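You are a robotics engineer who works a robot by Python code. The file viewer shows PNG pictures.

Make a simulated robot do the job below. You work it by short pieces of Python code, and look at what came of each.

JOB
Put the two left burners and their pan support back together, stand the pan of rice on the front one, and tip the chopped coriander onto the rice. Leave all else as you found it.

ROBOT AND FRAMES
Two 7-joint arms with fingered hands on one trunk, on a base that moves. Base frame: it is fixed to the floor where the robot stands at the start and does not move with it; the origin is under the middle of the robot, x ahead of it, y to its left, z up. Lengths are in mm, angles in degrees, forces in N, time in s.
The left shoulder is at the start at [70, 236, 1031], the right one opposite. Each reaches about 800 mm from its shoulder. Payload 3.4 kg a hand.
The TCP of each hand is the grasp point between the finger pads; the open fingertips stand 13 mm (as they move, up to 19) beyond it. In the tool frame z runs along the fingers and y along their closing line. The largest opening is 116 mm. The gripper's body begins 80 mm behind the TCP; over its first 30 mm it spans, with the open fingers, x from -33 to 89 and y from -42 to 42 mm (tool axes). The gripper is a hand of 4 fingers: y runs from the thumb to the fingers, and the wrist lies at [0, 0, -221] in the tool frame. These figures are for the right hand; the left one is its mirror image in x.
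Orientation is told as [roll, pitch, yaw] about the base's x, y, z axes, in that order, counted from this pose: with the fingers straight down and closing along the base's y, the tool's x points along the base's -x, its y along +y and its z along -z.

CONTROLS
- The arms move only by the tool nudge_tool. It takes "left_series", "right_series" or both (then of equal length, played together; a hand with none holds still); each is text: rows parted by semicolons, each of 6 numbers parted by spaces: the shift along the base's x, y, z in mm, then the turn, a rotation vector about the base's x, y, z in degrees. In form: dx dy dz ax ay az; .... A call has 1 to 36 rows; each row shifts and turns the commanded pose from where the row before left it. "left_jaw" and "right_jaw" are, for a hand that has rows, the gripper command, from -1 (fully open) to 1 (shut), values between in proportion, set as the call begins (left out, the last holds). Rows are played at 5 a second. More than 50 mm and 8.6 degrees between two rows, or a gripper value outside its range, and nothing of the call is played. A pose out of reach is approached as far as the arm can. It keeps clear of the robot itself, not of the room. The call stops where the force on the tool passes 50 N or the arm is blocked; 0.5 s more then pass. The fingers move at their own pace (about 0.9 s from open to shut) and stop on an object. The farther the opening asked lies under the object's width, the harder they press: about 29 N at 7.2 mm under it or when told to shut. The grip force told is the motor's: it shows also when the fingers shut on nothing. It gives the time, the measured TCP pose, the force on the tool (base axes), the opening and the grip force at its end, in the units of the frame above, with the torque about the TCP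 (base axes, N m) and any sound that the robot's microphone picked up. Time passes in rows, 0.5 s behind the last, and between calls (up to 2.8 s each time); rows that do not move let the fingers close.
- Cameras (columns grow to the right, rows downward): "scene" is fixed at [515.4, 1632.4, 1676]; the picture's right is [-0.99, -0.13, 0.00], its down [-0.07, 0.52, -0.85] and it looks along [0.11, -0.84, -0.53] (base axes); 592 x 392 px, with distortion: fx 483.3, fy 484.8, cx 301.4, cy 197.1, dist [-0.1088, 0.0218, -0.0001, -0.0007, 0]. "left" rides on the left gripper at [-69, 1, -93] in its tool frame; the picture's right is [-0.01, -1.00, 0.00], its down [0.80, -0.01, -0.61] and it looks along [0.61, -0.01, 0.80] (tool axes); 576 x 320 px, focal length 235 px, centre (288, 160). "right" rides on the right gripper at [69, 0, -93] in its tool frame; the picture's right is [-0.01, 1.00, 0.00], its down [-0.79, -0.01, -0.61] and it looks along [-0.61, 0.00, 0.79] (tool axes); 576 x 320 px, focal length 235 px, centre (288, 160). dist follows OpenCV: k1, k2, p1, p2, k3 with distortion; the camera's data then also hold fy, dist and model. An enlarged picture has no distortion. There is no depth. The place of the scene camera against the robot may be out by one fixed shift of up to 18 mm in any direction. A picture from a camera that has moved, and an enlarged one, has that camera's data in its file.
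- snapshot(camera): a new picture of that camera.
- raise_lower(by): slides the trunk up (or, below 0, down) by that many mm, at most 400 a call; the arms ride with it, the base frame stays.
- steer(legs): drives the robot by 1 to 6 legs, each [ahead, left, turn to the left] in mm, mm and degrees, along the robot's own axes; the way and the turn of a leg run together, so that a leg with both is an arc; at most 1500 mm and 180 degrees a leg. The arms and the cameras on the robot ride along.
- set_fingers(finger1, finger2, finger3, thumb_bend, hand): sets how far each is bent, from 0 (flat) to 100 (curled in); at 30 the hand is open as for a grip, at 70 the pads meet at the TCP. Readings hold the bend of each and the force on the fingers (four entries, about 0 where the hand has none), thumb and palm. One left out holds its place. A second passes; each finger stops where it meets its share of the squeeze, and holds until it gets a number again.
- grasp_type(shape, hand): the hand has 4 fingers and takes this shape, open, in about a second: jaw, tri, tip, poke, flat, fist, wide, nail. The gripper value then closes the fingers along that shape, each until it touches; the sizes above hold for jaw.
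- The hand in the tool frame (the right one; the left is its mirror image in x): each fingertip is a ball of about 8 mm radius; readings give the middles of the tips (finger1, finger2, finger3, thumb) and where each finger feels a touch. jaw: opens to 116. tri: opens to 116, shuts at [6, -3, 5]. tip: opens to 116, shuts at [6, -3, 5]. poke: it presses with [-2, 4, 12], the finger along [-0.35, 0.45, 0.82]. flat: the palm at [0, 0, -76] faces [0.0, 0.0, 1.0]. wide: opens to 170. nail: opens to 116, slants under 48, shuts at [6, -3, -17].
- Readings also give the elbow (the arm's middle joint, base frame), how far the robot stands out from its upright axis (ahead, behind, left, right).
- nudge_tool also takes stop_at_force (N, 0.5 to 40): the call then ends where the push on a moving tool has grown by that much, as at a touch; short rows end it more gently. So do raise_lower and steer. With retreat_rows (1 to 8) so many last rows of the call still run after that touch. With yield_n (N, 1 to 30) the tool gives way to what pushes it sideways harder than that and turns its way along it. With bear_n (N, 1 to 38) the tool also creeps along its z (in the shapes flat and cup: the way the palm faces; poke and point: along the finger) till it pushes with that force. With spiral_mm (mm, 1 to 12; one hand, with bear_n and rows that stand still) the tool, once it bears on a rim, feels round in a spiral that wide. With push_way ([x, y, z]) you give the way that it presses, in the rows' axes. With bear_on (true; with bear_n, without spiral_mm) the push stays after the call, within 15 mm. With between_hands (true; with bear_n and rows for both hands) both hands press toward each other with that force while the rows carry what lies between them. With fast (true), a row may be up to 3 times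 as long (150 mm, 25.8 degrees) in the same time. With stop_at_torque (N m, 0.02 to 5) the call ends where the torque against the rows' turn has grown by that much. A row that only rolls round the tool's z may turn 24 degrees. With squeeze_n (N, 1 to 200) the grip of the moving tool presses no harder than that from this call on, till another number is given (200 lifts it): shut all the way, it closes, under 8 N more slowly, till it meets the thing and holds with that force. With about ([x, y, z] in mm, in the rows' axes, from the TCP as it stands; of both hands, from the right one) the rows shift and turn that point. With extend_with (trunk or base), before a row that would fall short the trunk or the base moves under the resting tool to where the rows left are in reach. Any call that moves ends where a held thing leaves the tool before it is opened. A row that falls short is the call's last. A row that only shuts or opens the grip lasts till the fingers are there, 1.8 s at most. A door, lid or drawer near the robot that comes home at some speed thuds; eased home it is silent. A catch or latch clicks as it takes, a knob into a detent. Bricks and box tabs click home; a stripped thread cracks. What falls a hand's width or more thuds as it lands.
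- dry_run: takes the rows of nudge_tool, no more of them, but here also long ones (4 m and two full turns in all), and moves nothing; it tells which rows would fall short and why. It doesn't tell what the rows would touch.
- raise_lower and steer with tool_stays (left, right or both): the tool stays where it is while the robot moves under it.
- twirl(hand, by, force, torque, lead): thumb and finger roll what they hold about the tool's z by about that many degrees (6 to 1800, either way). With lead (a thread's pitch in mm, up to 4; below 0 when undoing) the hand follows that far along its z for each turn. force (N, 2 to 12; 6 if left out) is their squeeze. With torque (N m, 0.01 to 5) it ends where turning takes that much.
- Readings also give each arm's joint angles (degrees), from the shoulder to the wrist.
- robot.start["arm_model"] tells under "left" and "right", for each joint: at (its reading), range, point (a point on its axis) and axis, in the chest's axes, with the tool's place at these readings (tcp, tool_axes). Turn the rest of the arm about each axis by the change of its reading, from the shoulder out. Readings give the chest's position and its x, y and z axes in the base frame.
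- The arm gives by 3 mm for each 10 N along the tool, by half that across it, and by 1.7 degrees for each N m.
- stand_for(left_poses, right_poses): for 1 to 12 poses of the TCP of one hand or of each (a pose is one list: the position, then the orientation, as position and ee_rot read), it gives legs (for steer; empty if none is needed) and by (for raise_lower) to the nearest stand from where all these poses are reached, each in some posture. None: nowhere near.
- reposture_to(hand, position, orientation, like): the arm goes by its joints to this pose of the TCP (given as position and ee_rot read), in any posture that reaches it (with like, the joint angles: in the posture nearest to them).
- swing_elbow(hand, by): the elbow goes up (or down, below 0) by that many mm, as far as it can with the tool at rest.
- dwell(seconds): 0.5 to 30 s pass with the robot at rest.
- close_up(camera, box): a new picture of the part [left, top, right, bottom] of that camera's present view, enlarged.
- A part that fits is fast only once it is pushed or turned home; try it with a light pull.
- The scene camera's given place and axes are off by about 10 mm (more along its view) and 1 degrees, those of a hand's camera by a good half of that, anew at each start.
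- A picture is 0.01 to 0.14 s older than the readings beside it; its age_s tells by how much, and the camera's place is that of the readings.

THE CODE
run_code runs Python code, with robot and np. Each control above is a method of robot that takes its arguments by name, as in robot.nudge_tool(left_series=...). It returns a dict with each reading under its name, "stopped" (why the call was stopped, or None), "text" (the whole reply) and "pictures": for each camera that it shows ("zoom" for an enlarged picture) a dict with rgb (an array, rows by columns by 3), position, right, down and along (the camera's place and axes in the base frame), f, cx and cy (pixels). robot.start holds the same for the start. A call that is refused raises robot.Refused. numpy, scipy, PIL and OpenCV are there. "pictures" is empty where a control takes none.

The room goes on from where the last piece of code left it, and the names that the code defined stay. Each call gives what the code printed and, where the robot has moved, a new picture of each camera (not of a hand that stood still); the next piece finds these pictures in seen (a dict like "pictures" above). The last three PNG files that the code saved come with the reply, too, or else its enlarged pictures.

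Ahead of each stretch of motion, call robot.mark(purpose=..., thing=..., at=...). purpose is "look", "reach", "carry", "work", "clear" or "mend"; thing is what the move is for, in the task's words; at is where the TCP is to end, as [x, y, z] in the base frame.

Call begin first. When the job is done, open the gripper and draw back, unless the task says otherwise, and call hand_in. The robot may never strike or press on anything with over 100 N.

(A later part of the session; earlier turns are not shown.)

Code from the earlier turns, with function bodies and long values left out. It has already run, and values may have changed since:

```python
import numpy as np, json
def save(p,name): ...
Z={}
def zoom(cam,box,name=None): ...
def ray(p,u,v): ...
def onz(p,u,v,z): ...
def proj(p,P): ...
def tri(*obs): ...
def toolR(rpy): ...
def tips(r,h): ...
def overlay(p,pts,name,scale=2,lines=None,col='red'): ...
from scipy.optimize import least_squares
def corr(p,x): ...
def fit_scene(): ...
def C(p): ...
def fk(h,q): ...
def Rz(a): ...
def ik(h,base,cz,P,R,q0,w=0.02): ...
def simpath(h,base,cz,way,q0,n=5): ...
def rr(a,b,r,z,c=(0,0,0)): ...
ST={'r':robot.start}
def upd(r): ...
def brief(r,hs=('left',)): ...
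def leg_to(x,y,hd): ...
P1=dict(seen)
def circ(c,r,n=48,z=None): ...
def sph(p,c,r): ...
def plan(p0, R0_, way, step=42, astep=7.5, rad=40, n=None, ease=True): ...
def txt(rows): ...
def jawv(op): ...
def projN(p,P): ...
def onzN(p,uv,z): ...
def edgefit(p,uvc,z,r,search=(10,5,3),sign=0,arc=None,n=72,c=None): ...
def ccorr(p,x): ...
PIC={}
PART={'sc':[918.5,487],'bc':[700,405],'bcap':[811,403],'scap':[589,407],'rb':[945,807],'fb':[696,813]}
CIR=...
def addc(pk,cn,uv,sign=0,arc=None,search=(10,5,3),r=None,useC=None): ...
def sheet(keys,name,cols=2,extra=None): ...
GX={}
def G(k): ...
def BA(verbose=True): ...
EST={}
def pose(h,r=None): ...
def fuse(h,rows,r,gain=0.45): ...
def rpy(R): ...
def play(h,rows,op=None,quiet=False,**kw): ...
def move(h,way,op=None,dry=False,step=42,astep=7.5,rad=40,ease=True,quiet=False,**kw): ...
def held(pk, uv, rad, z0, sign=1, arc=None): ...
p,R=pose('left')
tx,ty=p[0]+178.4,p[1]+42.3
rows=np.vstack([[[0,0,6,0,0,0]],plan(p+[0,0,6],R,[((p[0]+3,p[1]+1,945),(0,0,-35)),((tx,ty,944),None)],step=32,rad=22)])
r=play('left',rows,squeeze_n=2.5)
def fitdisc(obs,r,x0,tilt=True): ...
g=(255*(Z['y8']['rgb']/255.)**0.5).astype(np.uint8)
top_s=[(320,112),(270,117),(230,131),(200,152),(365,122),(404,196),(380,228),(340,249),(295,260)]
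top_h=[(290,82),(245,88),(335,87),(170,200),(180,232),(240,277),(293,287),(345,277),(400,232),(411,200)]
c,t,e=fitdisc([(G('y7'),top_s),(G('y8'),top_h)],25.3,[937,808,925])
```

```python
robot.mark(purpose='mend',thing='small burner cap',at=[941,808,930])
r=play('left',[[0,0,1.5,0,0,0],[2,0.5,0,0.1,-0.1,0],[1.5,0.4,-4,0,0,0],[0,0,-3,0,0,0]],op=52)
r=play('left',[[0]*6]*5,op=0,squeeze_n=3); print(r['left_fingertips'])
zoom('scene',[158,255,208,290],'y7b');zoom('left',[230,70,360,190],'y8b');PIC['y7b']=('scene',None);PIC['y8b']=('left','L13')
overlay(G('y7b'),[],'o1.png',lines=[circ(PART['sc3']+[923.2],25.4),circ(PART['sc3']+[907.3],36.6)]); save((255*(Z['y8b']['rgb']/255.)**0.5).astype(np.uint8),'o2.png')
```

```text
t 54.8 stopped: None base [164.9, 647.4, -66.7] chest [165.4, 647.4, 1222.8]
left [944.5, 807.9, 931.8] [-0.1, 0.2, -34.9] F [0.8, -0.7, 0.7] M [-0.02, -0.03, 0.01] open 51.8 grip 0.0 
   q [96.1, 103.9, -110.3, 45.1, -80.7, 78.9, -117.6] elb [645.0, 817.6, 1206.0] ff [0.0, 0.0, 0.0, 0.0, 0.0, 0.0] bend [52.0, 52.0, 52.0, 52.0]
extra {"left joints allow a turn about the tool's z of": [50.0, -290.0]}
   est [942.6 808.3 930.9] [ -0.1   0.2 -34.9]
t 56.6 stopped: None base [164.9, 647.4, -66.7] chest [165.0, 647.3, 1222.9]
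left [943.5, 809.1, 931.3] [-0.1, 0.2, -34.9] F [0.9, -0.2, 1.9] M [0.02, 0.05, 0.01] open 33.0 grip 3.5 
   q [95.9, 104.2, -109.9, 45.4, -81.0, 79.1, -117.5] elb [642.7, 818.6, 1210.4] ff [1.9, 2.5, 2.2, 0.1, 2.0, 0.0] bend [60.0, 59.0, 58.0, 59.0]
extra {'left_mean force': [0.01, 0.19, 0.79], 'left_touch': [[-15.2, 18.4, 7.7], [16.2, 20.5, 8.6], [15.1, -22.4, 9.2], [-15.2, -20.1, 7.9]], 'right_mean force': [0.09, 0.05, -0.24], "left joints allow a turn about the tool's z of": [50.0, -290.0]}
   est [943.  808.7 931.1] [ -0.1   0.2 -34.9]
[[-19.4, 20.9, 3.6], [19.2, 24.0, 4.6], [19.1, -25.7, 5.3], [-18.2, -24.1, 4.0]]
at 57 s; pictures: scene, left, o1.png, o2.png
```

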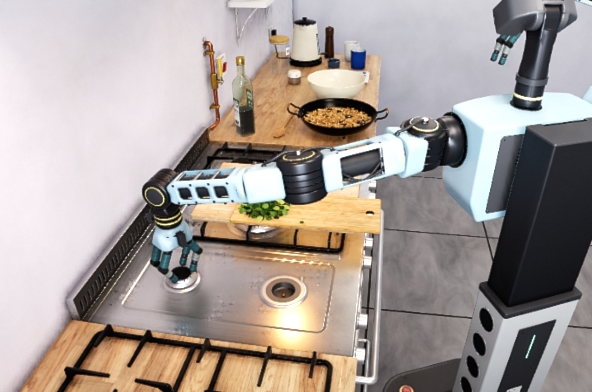

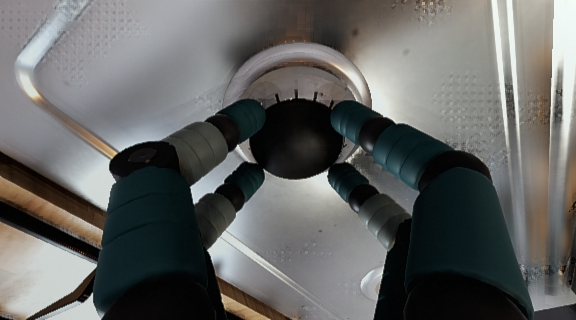

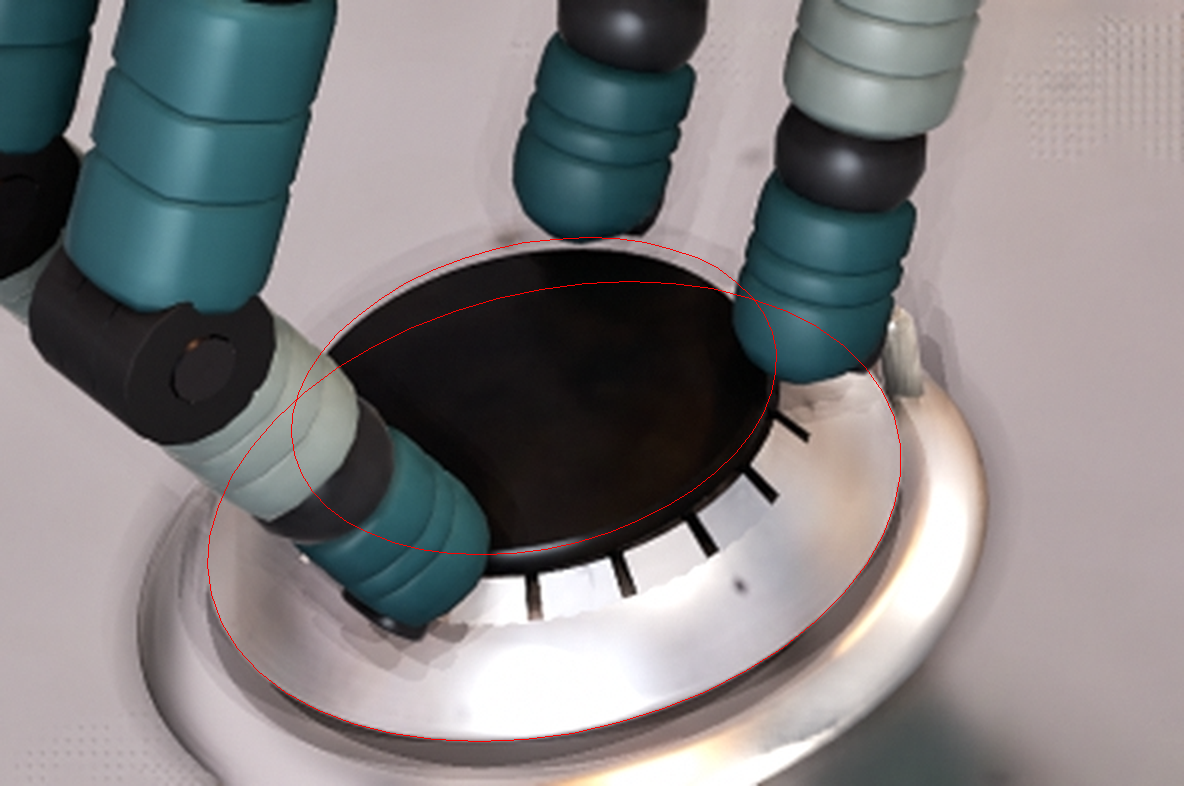

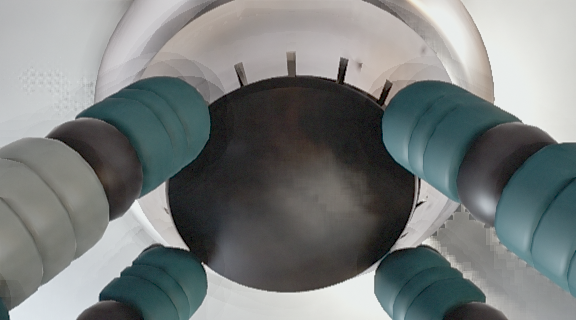

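```python
robot.mark(purpose='reach',thing='big burner cap',at=[808,404,970])
p,R=pose('left'); rows=np.vstack([[[0,0,1,0,0,0]],plan(p+[0,0,1],R,[((p[0]-2,p[1]-4,1010),(0,0,-30)),((850,520,1035),(0,0,-5)),((808.3,404.4,1015),(0,0,0))],rad=40)])
r=play('left',rows,op=82,squeeze_n=12)
zoom('left',[200,40,390,170],'z1');zoom('scene',[150,250,220,300],'z2');PIC['z1']=('left','L14');PIC['z2']=('scene',None);zoom('left',[220,150,380,260],'z3');PIC['z3']=('left','L14')
pts,c,r_=edgefit(G('z1'),None,962.7,37.5,c=PART['bcap'],sign=1,search=(14,5,3)); print(c,r_,c-r['left_position'])
pts,c2,r_=edgefit(G('z3'),None,980.4,34.1,c=PART['bc'],sign=1,search=(14,5,3)); print(c2,r_,c2-c)
```

```text
t 61.0 stopped: None base [164.9, 647.4, -66.7] chest [166.8, 646.1, 1228.1]
left [808.2, 404.2, 1017.3] [0.1, 0.0, -0.2] F [0.5, -0.9, -0.3] M [0.03, 0.01, -0.01] open 80.4 grip 0.1 
   q [90.9, 74.6, -89.0, 79.4, -90.2, 91.9, -18.6] elb [683.9, 685.4, 1231.9] ff [0.1, 0.0, 0.0, 0.0, 0.1, 0.1] bend [42.0, 42.0, 42.0, 43.0]
extra {"left joints allow a turn about the tool's z of": [150.0, -190.0]}
   est [ 808.3  404.3 1016. ] [ 0.   0.  -0.1]
[808.7 402.7 962.7] 37.46825377095102 [  0.5  -1.5 -54.6]
[697.9 404.9 980.4] 34.566304934733125 [-110.8    2.2   17.7]
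at 61 s; pictures: scene, left, 137_zoom.png, 138_zoom.png, 139_zoom.png
```

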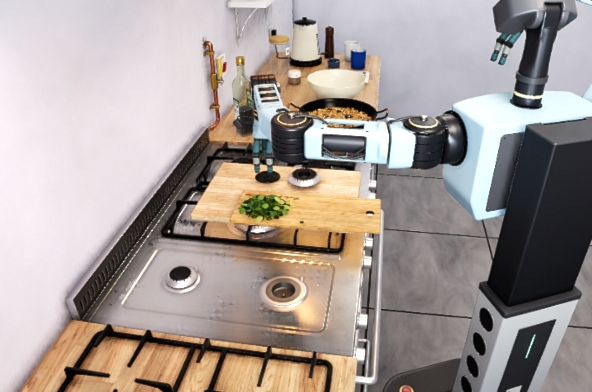

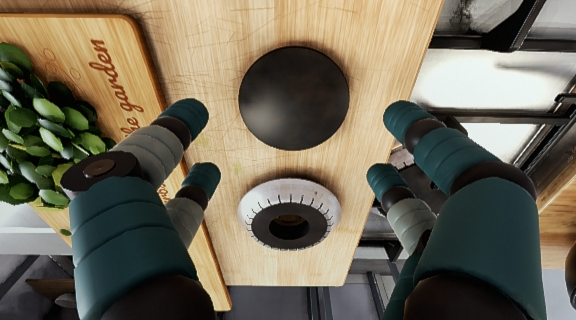

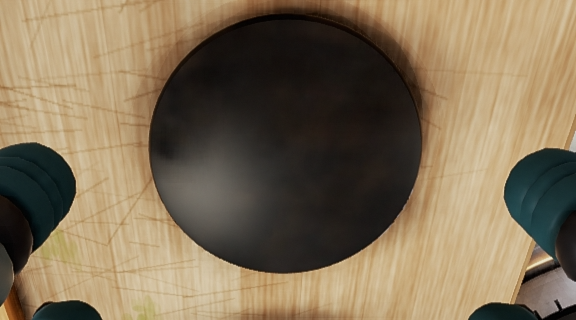

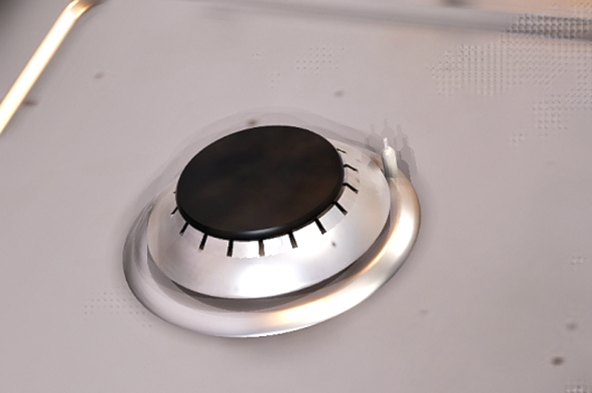

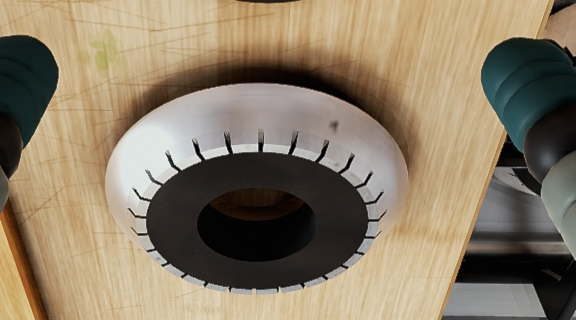

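```python
p,R=pose('left')
r=move('left',[((p[0]-0.6,p[1]-0.6,976),(0,0,0))],step=20,quiet=True)
r=play('left',[[0,0,-3,0,0,0]]*4,stop_at_force=3); 
r=play('left',[[0,0,-0.5,0,0,0]]+[[0]*6]*3+[[0,0,-2,0,0,0],[0,0,-2,0,0,0]],op=0,squeeze_n=4); print(r['left_fingertips'])
zoom('left',[180,60,410,220],'z4');zoom('left',[220,190,380,300],'z5');PIC['z4']=PIC['z5']=('left','L15')
pts,c,r_=edgefit(G('z4'),None,962.7,37.5,c=PART['bcap'],sign=1,search=(14,5,3)); print(c,r_,c-r['left_position'])
pts,c2,r_=edgefit(G('z5'),None,980.4,34.1,c=PART['bc'],sign=1,search=(14,5,3)); print(c2,r_,c2-c)
zoom('scene',[240,150,330,200],'z6');PIC['z6']=('scene',None)
pts,c3,r_=edgefit(G('z6'),None,962.6,37.7,c=PART['bcap'],sign=1,search=(8,4,2)); print('scene cap',c3,r_,len(pts))
save(Z['z4'],'o1.png');save(Z['z6'],'o2.png')
```

```text
t 63.5 stopped: stopped in row 4 (left hand): the force on the tool changed by as much as was asked; the commanded pose now lies on the row's line, as far along as the tool got base [164.9, 647.4, -66.7] chest [167.0, 645.4, 1220.7]
left [808.5, 402.6, 969.3] [0.1, 0.1, -0.2] F [0.2, 0.4, 0.4] M [0.01, 0.0, -0.01] open 80.4 grip 0.0 
   q [86.6, 74.1, -90.7, 78.9, -90.2, 85.9, -18.6] elb [683.2, 682.5, 1214.2] ff [0.0, 0.3, 0.1, 0.0, 0.1, 0.0] bend [42.0, 42.0, 42.0, 43.0]
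extra {"left joints allow a turn about the tool's z of": [150.0, -190.0], 'stopped in row 4 (left hand)': "the force on the tool changed by as much as was asked; the commanded pose now lies on the row's line, as far along as the tool got"}
   est [808.5 402.6 969.3] [ 0.1  0.1 -0.2]
t 65.5 stopped: None base [164.9, 647.4, -66.7] chest [163.9, 647.2, 1220.9]
left [808.3, 402.6, 969.8] [0.1, -0.1, -0.2] F [0.5, 0.9, 9.8] M [0.0, 0.0, -0.01] open 61.7 grip 3.9 
   q [86.4, 73.9, -90.6, 78.5, -90.2, 85.8, -18.8] elb [686.6, 679.8, 1211.4] ff [5.3, 5.9, 5.2, 0.0, 5.4, 0.1] bend [47.0, 48.0, 50.0, 49.0]
extra {'left_touch': [[-16.9, 39.8, 7.8], [17.1, 40.6, 10.0], [17.5, -36.2, 9.2], [-18.5, -37.1, 7.8]], "left joints allow a turn about the tool's z of": [150.0, -190.0]}
   est [808.3 402.6 969.8] [ 0.1 -0.1 -0.2]
[[-19.1, 41.5, 4.0], [19.3, 40.0, 4.7], [18.7, -36.7, 4.8], [-18.4, -37.8, 4.6]]
[808.2 404.9 962.7] 37.259559302189366 [-0.1  2.3 -7.1]
[699.  406.8 980.4] 34.234899687778665 [-109.2    1.9   17.7]
scene cap [808.1 404.3 962.6] 37.79225427114185 28
at 65 s; pictures: scene, left, o1.png, o2.png
```

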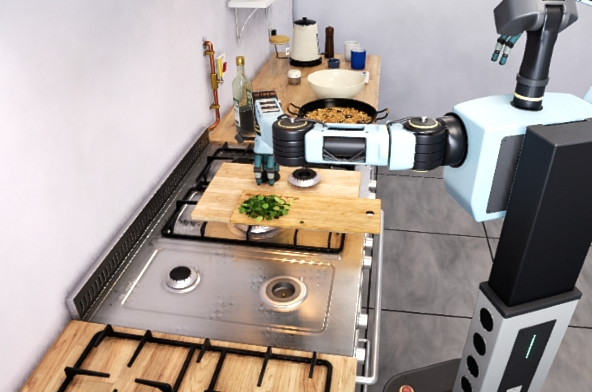

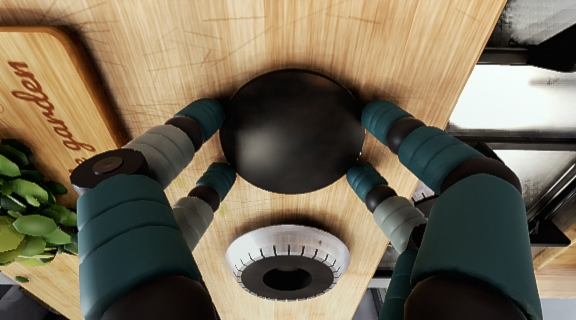

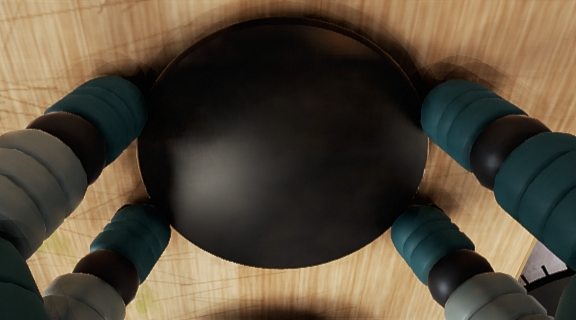

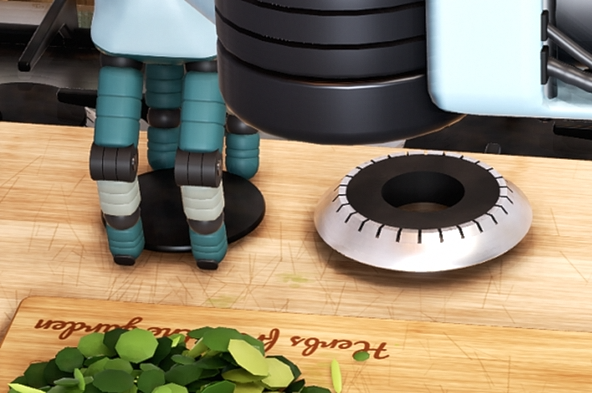

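```python
robot.mark(purpose='carry',thing='big burner cap',at=[699,405,990])
p=np.array([808.3,402.6,964.8]); R=toolR([0.1,0,-0.2]); EST['left']=(p,R)
rows=np.vstack([[[0,0,9,0,0,0]],plan(p+[0,0,9],R,[((p[0]-3,p[1],1003),None),((p[0]-109.4,p[1]+2.4,998),None)],step=30,rad=18)]); print(len(rows))
r=play('left',rows,squeeze_n=3.2); print(r['left_fingertips'])
zoom('left',[170,30,420,220],'z7');PIC['z7']=('left','L16');zoom('scene',[275,145,335,195],'z8');PIC['z8']=('scene',None)
pts,c,r_=edgefit(G('z7'),None,r['left_position'][2]-7.1,37.5,c=[r['left_position'][0],r['left_position'][1]+2],sign=1,search=(8,4,2)); print('cap',c,r_,len(pts))
pts2,c2,r2_=edgefit(G('z7'),None,968.1,48.7,c=PART['bc'],sign=-1,arc=(-60,60),search=(10,5,2)); print('crown',c2,r2_,len(pts2))
overlay(G('z7'),[],'o1.png',lines=[circ(c,r_),circ(PART['bc']+[968.1],48.7),circ(PART['bc']+[980.4],34.1)])
overlay(G('z8'),[],'o2.png',lines=[circ(PART['bc']+[c[2]],37.6),circ(PART['bc']+[968.1],48.7)])
```

```text
7
t 67.4 stopped: None base [164.9, 647.4, -66.7] chest [165.7, 645.5, 1221.1]
left [699.2, 406.0, 999.9] [0.1, -0.1, -0.2] F [-0.5, -0.2, -2.1] M [0.03, 0.01, 0.01] open 61.5 grip 2.8 
   q [87.5, 80.3, -87.1, 106.0, -90.4, 90.5, 2.3] elb [680.4, 712.7, 1220.1] ff [3.2, 2.9, 2.7, 0.0, 3.1, 0.0] bend [47.0, 48.0, 50.0, 49.0]
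extra {'left_touch': [[-15.8, 36.1, 4.9], [15.4, 35.7, 5.1], [15.8, -31.5, 4.9], [-17.5, -31.7, 4.5]], "left joints allow a turn about the tool's z of": [170.0, -170.0]}
   est [699.  405.5 998.8] [ 0.1 -0.  -0.2]
[[-19.1, 41.5, 4.0], [19.3, 40.0, 4.7], [18.7, -36.7, 4.8], [-18.3, -38.6, 5.1]]
cap [702.3 407.2 992.8] 36.55256459553009 68
crown [700.2 406.5 968.1] 48.47679147576567 66
at 67 s; pictures: scene, left, o1.png, o2.png
```

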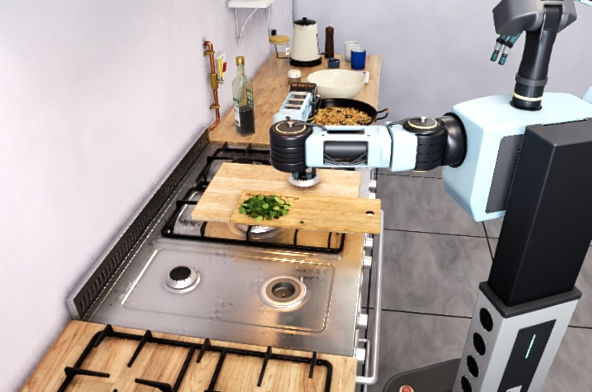

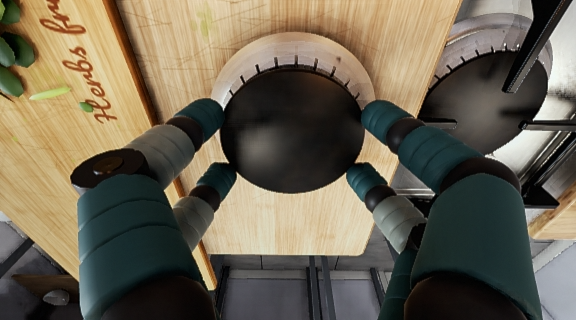

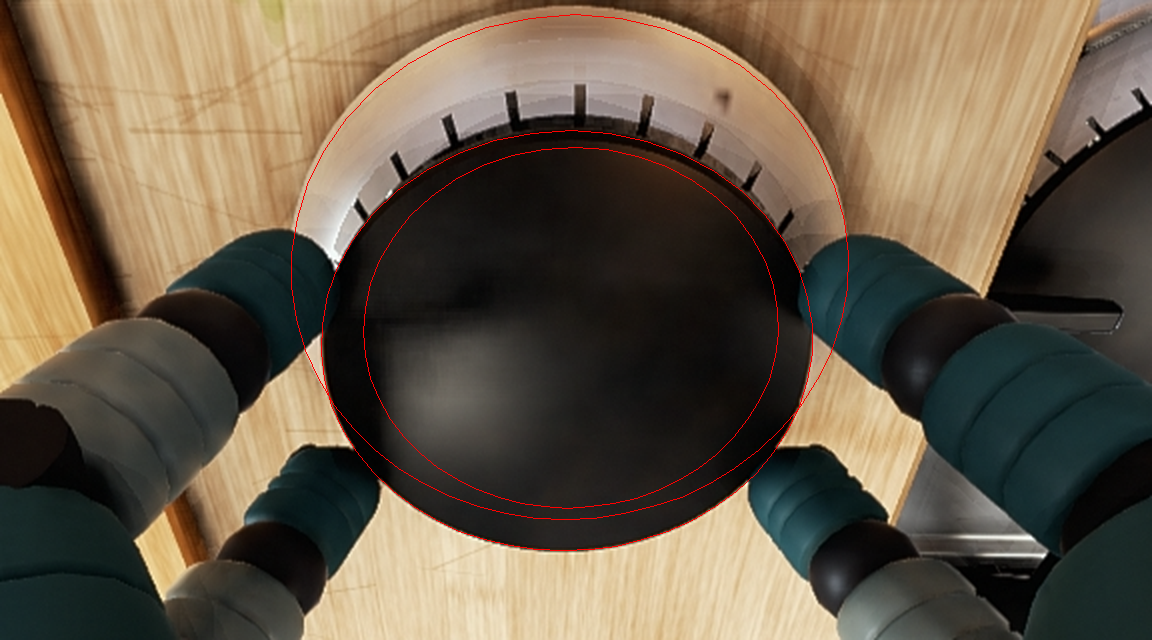

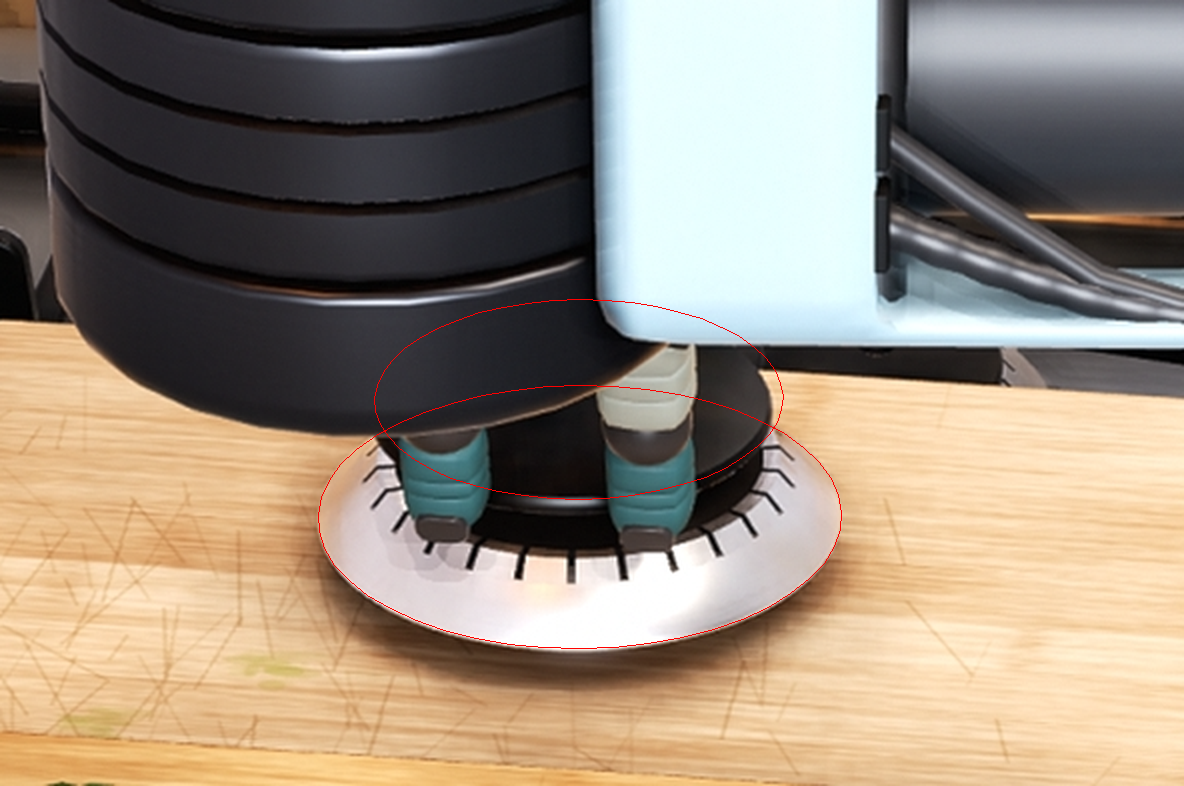

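```python
r=play('left',[[-1.3,-0.7,-2,0,0,0]]+[[0,0,-3.5,0,0,0]]*3,stop_at_force=2.5); print(r['left_fingertips'])
zoom('left',[170,30,420,220],'z7');zoom('scene',[275,145,335,195],'z8')
overlay(G('z8'),[],'o2.png',lines=[circ(PART['bc']+[983.7],37.6),circ(PART['bc']+[968.1],48.7)]); save(Z['z7'],'o1.png')
```

```text
t 68.9 stopped: stopped in row 4 (left hand): the force on the tool changed by as much as was asked; the commanded pose now lies on the row's line, as far along as the tool got base [164.9, 647.4, -66.7] chest [165.5, 645.4, 1221.1]
left [698.2, 404.8, 989.3] [0.1, 0.0, -0.2] F [-0.1, -0.5, -0.8] M [0.02, 0.01, -0.02] open 61.5 grip 3.2 
   q [86.3, 80.0, -87.5, 106.0, -91.0, 89.1, 2.5] elb [681.4, 712.5, 1216.6] ff [3.4, 3.0, 3.0, 0.0, 3.5, 0.0] bend [47.0, 48.0, 50.0, 49.0]
extra {'left_touch': [[-15.8, 35.4, 4.4], [15.0, 34.8, 4.5], [16.2, -30.9, 4.9], [-17.3, -31.8, 4.4]], "left joints allow a turn about the tool's z of": [170.0, -170.0], 'stopped in row 4 (left hand)': "the force on the tool changed by as much as was asked; the commanded pose now lies on the row's line, as far along as the tool got"}
   est [698.2 404.8 989.3] [ 0.1  0.  -0.2]
[[-19.1, 41.5, 4.0], [19.3, 40.0, 4.7], [18.7, -36.7, 4.8], [-18.3, -38.6, 5.1]]
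at 69 s; pictures: scene, left, o2.png, o1.png
```

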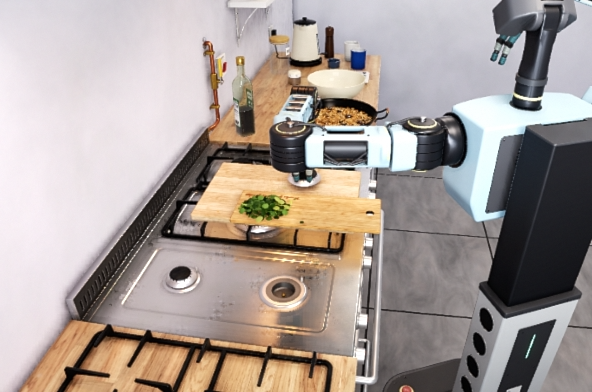

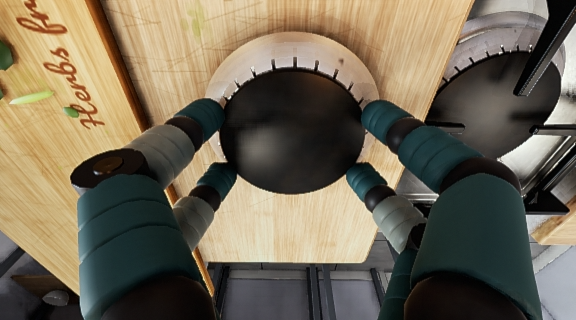

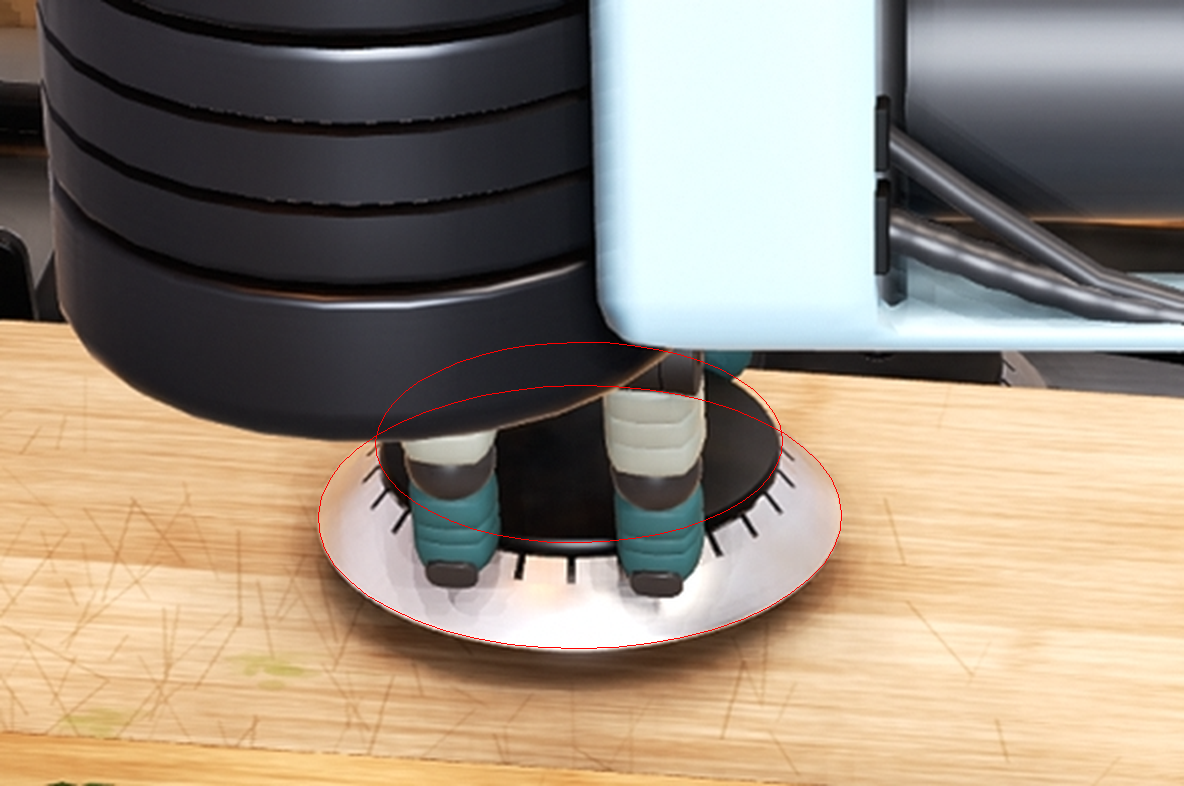

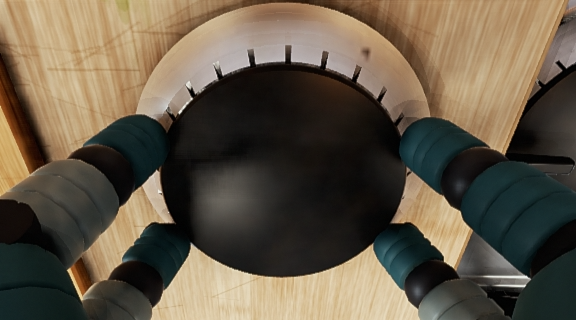

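```python
robot.mark(purpose='reach',thing='big burner crown with its cap',at=[698,407,969])
r=play('left',[[0,0,0.5,0,0,0],[0,1,0,0,0,0],[0,0.8,-6,0,0,0],[0,0,-8,0,0,0]],op=106,squeeze_n=12,quiet=True)
r=play('left',[[0,0,-3,0,0,0]]*4,stop_at_force=3)
zoom('left',[150,40,440,220],'z7')
r=play('left',[[0,0,0.5,0,0,0]]+[[0]*6]*3,op=0,squeeze_n=12); print(r['left_fingertips'])
zoom('left',[150,40,440,220],'z9')
```

```text
t 72.5 stopped: stopped in row 4 (left hand): the force on the tool changed by as much as was asked; the commanded pose now lies on the row's line, as far along as the tool got base [164.9, 647.4, -66.7] chest [165.4, 645.6, 1221.1]
left [697.4, 406.9, 967.7] [0.1, 0.0, -0.2] F [0.7, 0.7, 1.3] M [-0.03, 0.02, -0.01] open 105.4 grip 0.0 
   q [83.9, 80.1, -88.4, 106.0, -92.3, 86.1, 2.6] elb [681.4, 711.3, 1213.2] ff [0.0, 0.0, 0.3, 0.1, 0.4, 0.1] bend [34.0, 33.0, 33.0, 34.0]
extra {'left_touch': [None, None, None, [-18.4, -60.6, 12.2]], "left joints allow a turn about the tool's z of": [170.0, -170.0], 'stopped in row 4 (left hand)': "the force on the tool changed by as much as was asked; the commanded pose now lies on the row's line, as far along as the tool got"}
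   est [697.4 406.9 967.7] [ 0.1  0.  -0.2]
t 74.0 stopped: None base [164.9, 647.4, -66.7] chest [165.3, 645.7, 1221.2]
left [697.3, 407.0, 968.0] [0.1, 0.1, -0.2] F [0.8, 0.3, 1.2] M [-0.07, 0.07, 0.04] open 84.5 grip 11.9 
   q [83.9, 80.1, -88.4, 106.0, -92.2, 86.1, 2.5] elb [681.1, 711.7, 1212.5] ff [12.4, 11.8, 12.0, 0.0, 13.1, 0.1] bend [41.0, 42.0, 41.0, 40.0]
extra {'left_mean force': [0.05, 0.05, 0.87], 'left_touch': [[-17.2, 45.4, 2.1], [16.0, 45.9, 2.9], [17.2, -46.9, 4.5], [-18.1, -45.7, 2.2]], 'right_mean force': [0.02, 0.21, -0.09], "left joints allow a turn about the tool's z of": [170.0, -170.0]}
   est [697.4 406.9 968.1] [ 0.1  0.  -0.2]
[[-19.2, 49.8, 4.5], [19.5, 48.6, 4.3], [18.4, -49.7, 5.4], [-18.5, -50.5, 4.6]]
at 74 s; pictures: scene, left, 158_zoom.png, 160_zoom.png
```

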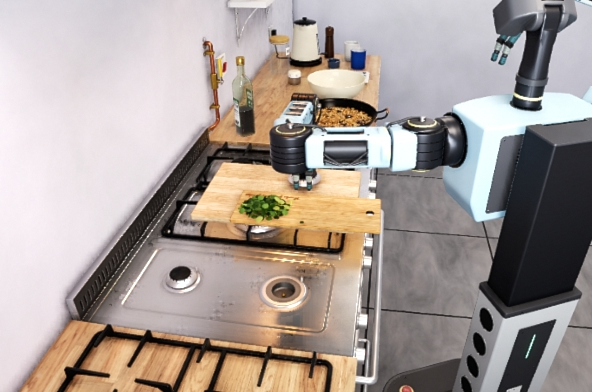

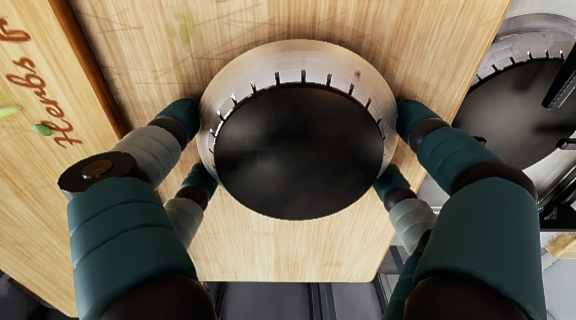

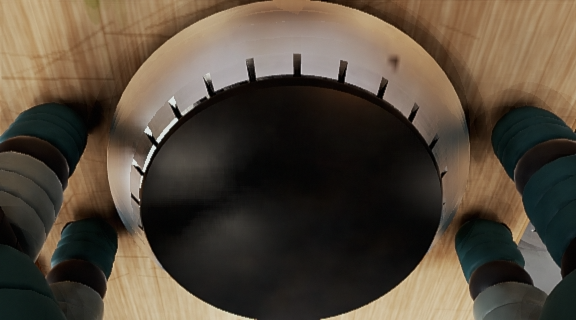

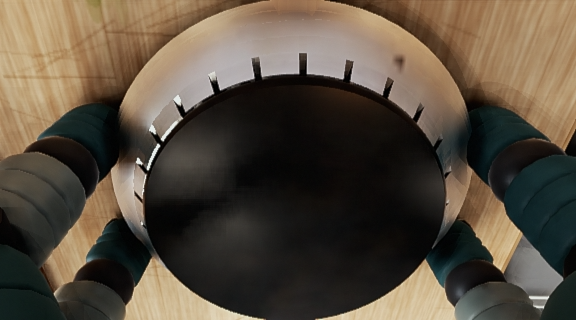

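```python
zoom('scene',[40,305,200,392],'g1');zoom('scene',[180,315,350,392],'g2');PIC['g1']=PIC['g2']=('scene',None)
for z in (910,920):
    print(z,[onz(G('e'),u,v,z) for u,v in [(125,262),(535,310),(292,285),(348,292),(245,385),(315,388),(528,392),(28,392)]])
print('counter edge',[onz(G('e'),u,v,903) for u,v in [(66,239),(585,304)]])
```

```text
910 [array([1046.4, 1000.8,  910. ]), array([ 570.3, 1006. ,  910. ]), array([ 843.3, 1007.7,  910. ]), array([ 778.3, 1008.9,  910. ]), array([ 849. , 1134.2,  910. ]), array([ 778.5, 1128.2,  910. ]), array([ 568.2, 1104.6,  910. ]), array([1060.5, 1170.1,  910. ])]
920 [array([1039.6, 1008.9,  920. ]), array([ 569.7, 1014. ,  920. ]), array([ 839.2, 1015.7,  920. ]), array([ 775. , 1016.9,  920. ]), array([ 844.9, 1140.5,  920. ]), array([ 775.3, 1134.6,  920. ]), array([ 567.8, 1111.3,  920. ]), array([1053.6, 1176. ,  920. ])]
counter edge [array([1139.5,  970.9,  903. ]), array([516.8, 985.2, 903. ])]
at 74 s; pictures: 162_zoom.png, 163_zoom.png
```

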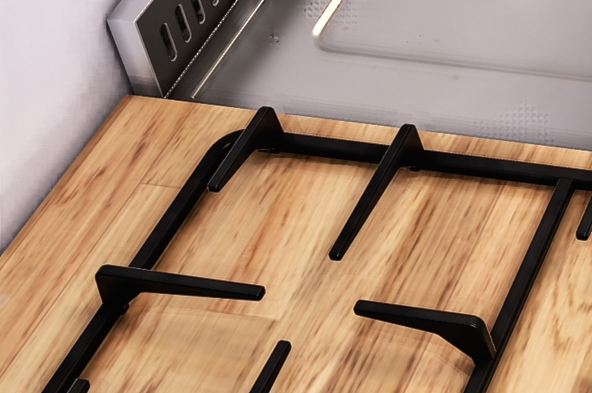

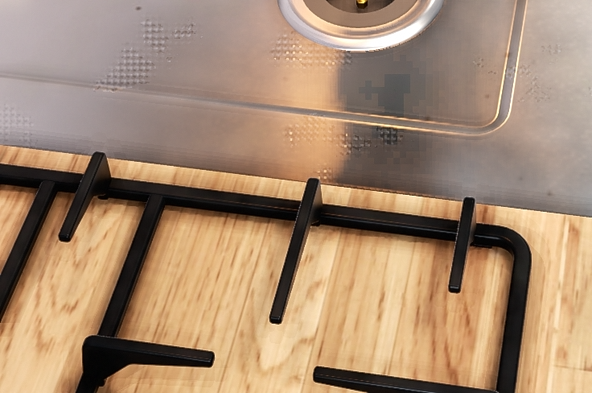

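```python
robot.mark(purpose='carry',thing='big burner crown with its cap',at=[693,811,912])
r=play('left',[[0,0,4,0,0,0],[0,0,9,0,0,0],[-3,0,16,0,0,0],[-6,0,18,0,0,0],[-6,0,12,0,0,0],[-3,0,4,0,0,0]]); print(r['left_fingertips'])
zoom('left',[150,30,440,230],'z9')
print(leg_to(135,885,-45))
q=simpath('left',(135,885,-45),1221,[((693,811,925),(0,0,15)),((780,1100,1100),(0,0,60)),((810,1140,925),(0,0,90)),((812,1140,1000),(0,0,90)),((815,809,1000),(0,0,90)),((815,809,915),(0,0,90))],r['left_joint angles'])
```

```text
t 76.0 stopped: None base [164.9, 647.4, -66.7] chest [165.7, 645.5, 1221.1]
left [679.9, 407.0, 1032.9] [0.1, 0.0, -0.2] F [-0.4, -0.6, -2.1] M [0.0, 0.01, 0.02] open 84.5 grip 12.0 
   q [88.8, 80.0, -82.7, 109.4, -88.2, 95.9, 6.1] elb [681.1, 710.2, 1224.4] ff [12.7, 10.9, 10.4, 0.1, 13.3, 0.1] bend [41.0, 42.0, 41.0, 40.0]
extra {'left_touch': [[-16.8, 45.4, 2.3], [17.0, 45.2, 2.1], [17.0, -45.2, 1.6], [-18.3, -46.7, 1.5]], "left joints allow a turn about the tool's z of": [170.0, -160.0]}
   est [ 679.6  407.  1031.9] [ 0.1  0.  -0.2]
[[-19.2, 49.8, 4.5], [19.5, 48.6, 4.3], [18.4, -49.7, 5.4], [-18.5, -50.5, 4.6]]
[-214.7, 109.3, 21.7]
(693, 811, 925) (0, 0, 15) q [ 82.1  71.6 -94.  104.8 -95.4  79.7   3.9] err 0.0 max 0.0 elbow [ 607.4 1097.9 1203.6]
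(780, 1100, 1100) (0, 0, 60) q [ 50.1 111.3 -47.   89.1 -76.6  95.3  -1.3] err 0.0 max 0.0 elbow [ 502.1 1220.4 1286.9]
(810, 1140, 925) (0, 0, 90) q [ 32.1 104.1 -61.6  77.7 -70.7  65.5  17.8] err 0.0 max 0.0 elbow [ 535.1 1200.  1263.8]
(812, 1140, 1000) (0, 0, 90) q [ 29.8 110.3 -52.1  79.1 -68.1  74.2  17.4] err 0.0 max 0.0 elbow [ 522.6 1202.5 1293.8]
(815, 809, 1000) (0, 0, 90) q [ 78.8  59.5 -73.1  71.5 -97.7  95.1  55.8] err 0.0 max 0.0 elbow [ 621.5 1043.3 1198.1]
(815, 809, 915) (0, 0, 90) q [ 80.9  58.5 -92.1  68.6 -90.8  79.2  55.3] err 0.0 max 0.0 elbow [ 621.9 1037.7 1193.9]
at 76 s; pictures: scene, left, 165_zoom.png
```

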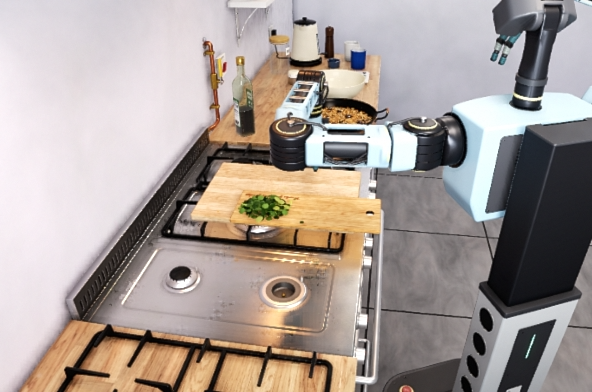

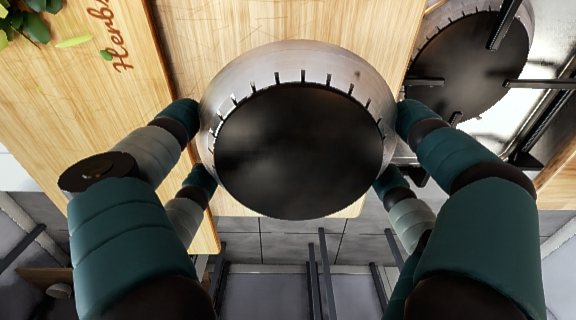

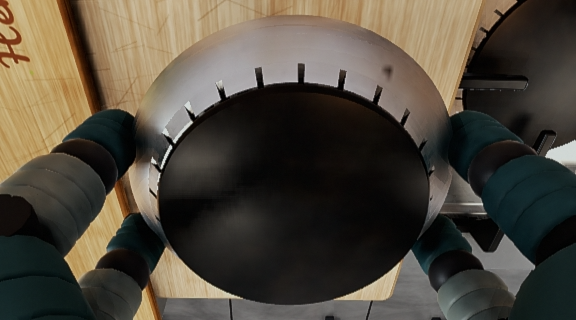

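```python
print('furniture legs behind',onz(P1['left'],481,79,0),onz(P1['left'],495,100,0),onz(P1['right'],90,46,0))
def legs_to(*stands):
    cur=ST['r']['robot x, y, heading']; out=[]
    for s in stands:
        th=np.radians(s[2]-cur[2]); t=Rz(cur[2])[:2,:2].T@(np.array(s[:2])-cur[:2])
        if abs(th)>1e-4:
            V=np.array([[np.sin(th)/th,-(1-np.cos(th))/th],[(1-np.cos(th))/th,np.sin(th)/th]]); t=np.linalg.solve(V,t)
        out.append([round(float(t[0]),1),round(float(t[1]),1),round(float(s[2]-cur[2]),1)]); cur=list(s)
    return out
def drive(*stands,**kw):
    r=upd(robot.steer(legs=legs_to(*stands),**kw)); EST.clear(); brief(r,('left','right')); return r
r=drive((146,720,-64),(132,870,-45))
```

```text
furniture legs behind [-760.5  145.2    0. ] [-959.9  205.4    0. ] [-794.9 -369.2    0. ]
t 78.5 stopped: None base [132.2, 866.6, -45.7] chest [133.6, 871.6, 1220.7]
left [698.6, 835.7, 1032.3] [-0.1, 0.0, 21.2] F [0.5, 0.1, -1.7] M [-0.02, 0.05, 0.02] open 84.5 grip 12.7 
   q [88.8, 80.1, -82.7, 109.4, -88.2, 95.8, 6.0] elb [590.5, 1119.0, 1223.9] ff [13.0, 11.0, 10.5, 0.0, 13.3, 0.0] bend [41.0, 42.0, 41.0, 40.0]
right [235.1, 475.2, 1300.7] [-0.1, 0.0, -45.4] F [-0.3, 0.6, -0.5] M [-0.03, 0.01, -0.01] open 116.0 grip 0.1 
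   q [-13.0, 138.6, 51.2, 100.3, 143.5, -103.0, -44.7] elb [-58.5, 492.1, 1433.7] ff [0.0, 0.0, 0.1, 0.0, 0.1, 0.0] bend [30.0, 30.0, 30.0, 30.0]
extra {'left_touch': [[-16.9, 44.9, 2.6], [15.7, 44.8, 2.2], [16.8, -45.5, 1.4], [-17.5, -45.7, 1.7]]}
at 79 s; pictures: scene, right, left
```

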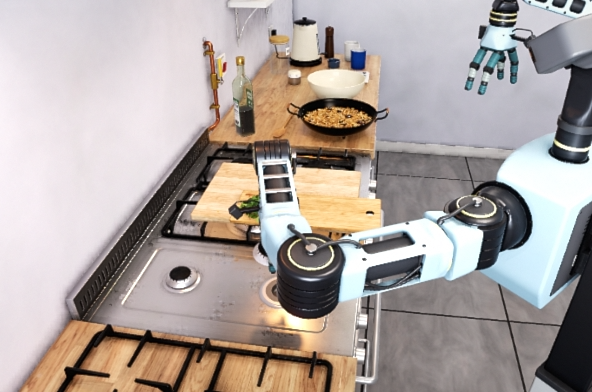

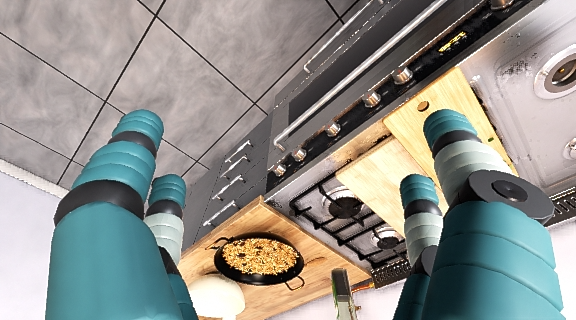

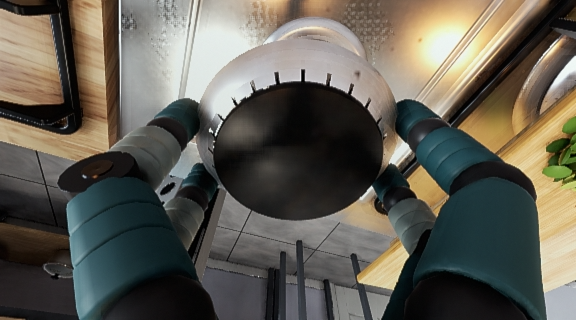

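```python
CIR['fb_fl']=['fb',899,56.8]
addc('c','fb_fl',None,0,useC=G('c'),arc=(0,180),search=(6,3,2)); addc('s3','fb_fl',None,0,useC=G('s3'),arc=(-20,120),search=(6,3,2));addc('t3','fb_fl',None,0,useC=G('t3'),arc=(-100,100),search=(6,3,2))
BA(False); print(CIR['fb_fl'],PART['fb'])
zoom('left',[240,0,390,70],'aa');zoom('left',[150,30,440,230],'ab');PIC['aa']=PIC['ab']=('left','L17')
def fixedfit(p,pts,z,r,c0):
    X=onzN(p,pts,z); f=least_squares(lambda x:np.hypot(X[:,0]-x[0],X[:,1]-x[1])-r,c0[:2],loss='cauchy',f_scale=0.3); return f.x
pts,c,r_=edgefit(G('aa'),None,CIR['fb_fl'][1],CIR['fb_fl'][2],c=PART['fb'],sign=0,arc=(-30,65),search=(14,5,3)); print(c,r_,len(pts),fixedfit(G('aa'),pts,CIR['fb_fl'][1],CIR['fb_fl'][2],c))
tp=np.array(r['left_position'])
pts,cc,r_=edgefit(G('ab'),None,tp[2]+14,37.6,c=tp,sign=1,arc=(100,300),search=(14,5,3)); o=G('ab')['position']; print('cap',cc,r_,o+(cc-o)*37.6/r_-tp)
pts,cc,r_=edgefit(G('ab'),None,tp[2]-1,48.7,c=tp,sign=0,arc=(-40,80),search=(10,5,3)); print('rim',cc,r_,o+(cc-o)*48.7/r_-tp)
overlay(G('aa'),[],'o1.png',lines=[circ(PART['fb']+[CIR['fb_fl'][1]],CIR['fb_fl'][2])])
overlay(G('ab'),[],'o2.png',lines=[circ(tp+[0,0,-1.5],48.7),circ(tp+[0,0,14],37.6)])
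```

```text
c fb_fl 58 [692.9 810.7 899. ] 56.8
s3 fb_fl 56 [689.9 810.  899. ] 60.0
t3 fb_fl 59 [692.9 811.4 899. ] 56.9
['fb', np.float64(899.387491934327), np.float64(56.99615733849336)] [np.float64(693.2643196908169), np.float64(811.0031215611901)]
[695.  812.9 899.4] 56.02055641630309 69 [694.  812.7]
cap [ 702.2  834.7 1046.3] 36.307403270959 [ 1.5 -2.  11.2]
rim [ 704.9  840.1 1031.3] 42.609449241321336 [ -1.7   1.  -14.6]
at 79 s; pictures: o1.png, o2.png
```

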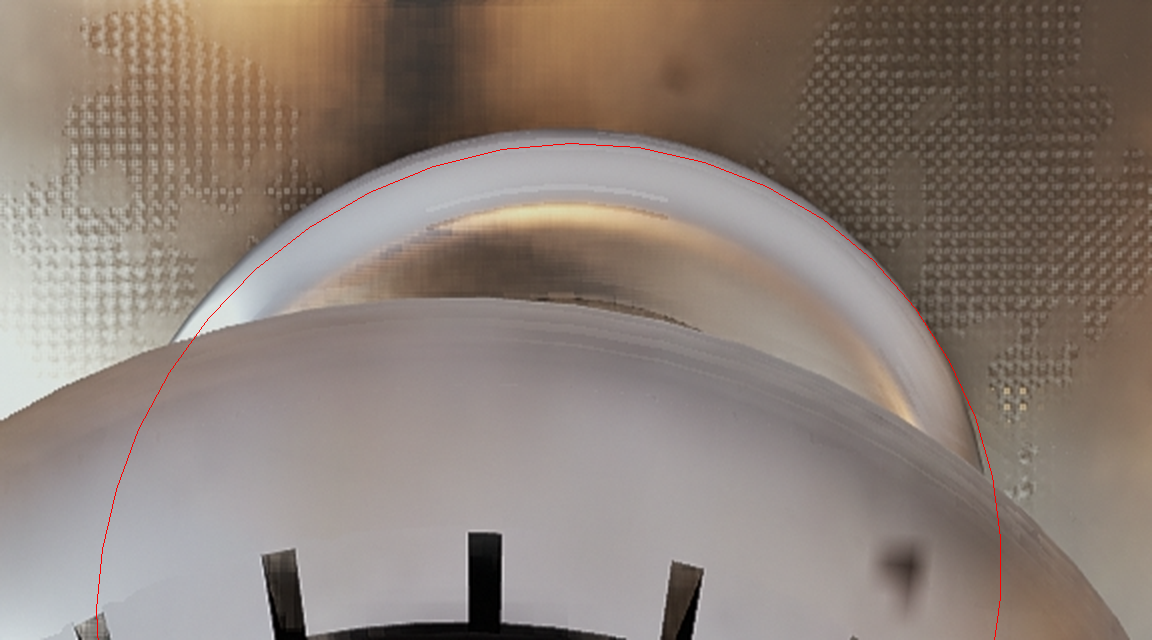

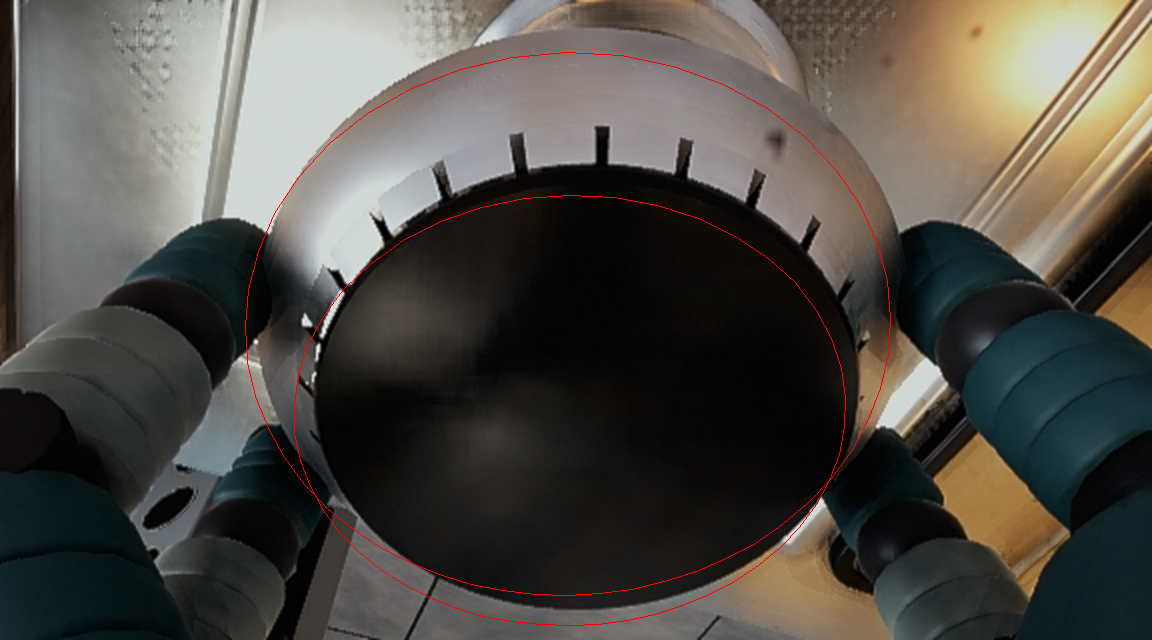

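```python
p,R=pose('left'); tx,ty=p[0]-6.7,p[1]-21.3
r=move('left',[((tx,ty,965),(0,0,21.2)),((tx,ty,925),None)],step=26,rad=25)
zoom('left',[170,0,430,230],'ac');PIC['ac']=('left','L18');zoom('scene',[245,260,325,320],'ad');PIC['ad']=('scene',None)
tp=np.array(r['left_position']);pa=G('ac')
pts,c,r_=edgefit(pa,None,899.4,57,c=PART['fb'],sign=0,arc=(-40,80),search=(10,5,3)); cf=fixedfit(pa,pts,899.4,57,c); print('flange',c,r_,len(pts),cf)
pts,cc,r_=edgefit(pa,None,tp[2]+11.5,37.6,c=tp+[2,-1.7,0],sign=1,arc=(100,300),search=(10,5,3)); o=pa['position']; cc=o+(cc-o)*37.6/r_; print('cap',cc,r_,cc-tp)
overlay(pa,[],'o1.png',lines=[circ(list(cf)+[899.4],57),circ(list(cf)+[tp[2]-2.5],48.7),circ(list(cf)+[cc[2]],37.6)])
overlay(G('ad'),[],'o2.png',lines=[circ(PART['fb']+[899.4],57),circ(PART['fb']+[tp[2]-2.5],48.7)])
```

```text
t 80.2 stopped: None base [132.2, 866.6, -45.7] chest [134.0, 869.0, 1221.1]
left [689.9, 812.0, 924.9] [0.2, 0.1, 21.1] F [-0.4, -0.1, -2.6] M [0.02, 0.01, 0.01] open 84.5 grip 12.0 
   q [77.1, 75.3, -88.5, 107.4, -96.5, 80.6, 9.2] elb [599.2, 1100.9, 1198.4] ff [12.8, 11.0, 10.5, 0.1, 13.4, 0.0] bend [41.0, 42.0, 41.0, 40.0]
extra {'left_touch': [[-17.5, 45.5, 2.2], [15.9, 45.6, 2.3], [17.4, -45.6, 2.0], [-18.6, -46.5, 1.7]], "left joints allow a turn about the tool's z of": [180.0, -160.0]}
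   est [691.  813.3 925. ] [ 0.1  0.  21.2]
flange [695.8 812.7 899.4] 55.51613365077034 72 [694.2 812.2]
cap [692.4 811.9 935.1] 37.03191090773286 [ 2.5 -0.1 10.2]
at 80 s; pictures: scene, left, o1.png, o2.png
```

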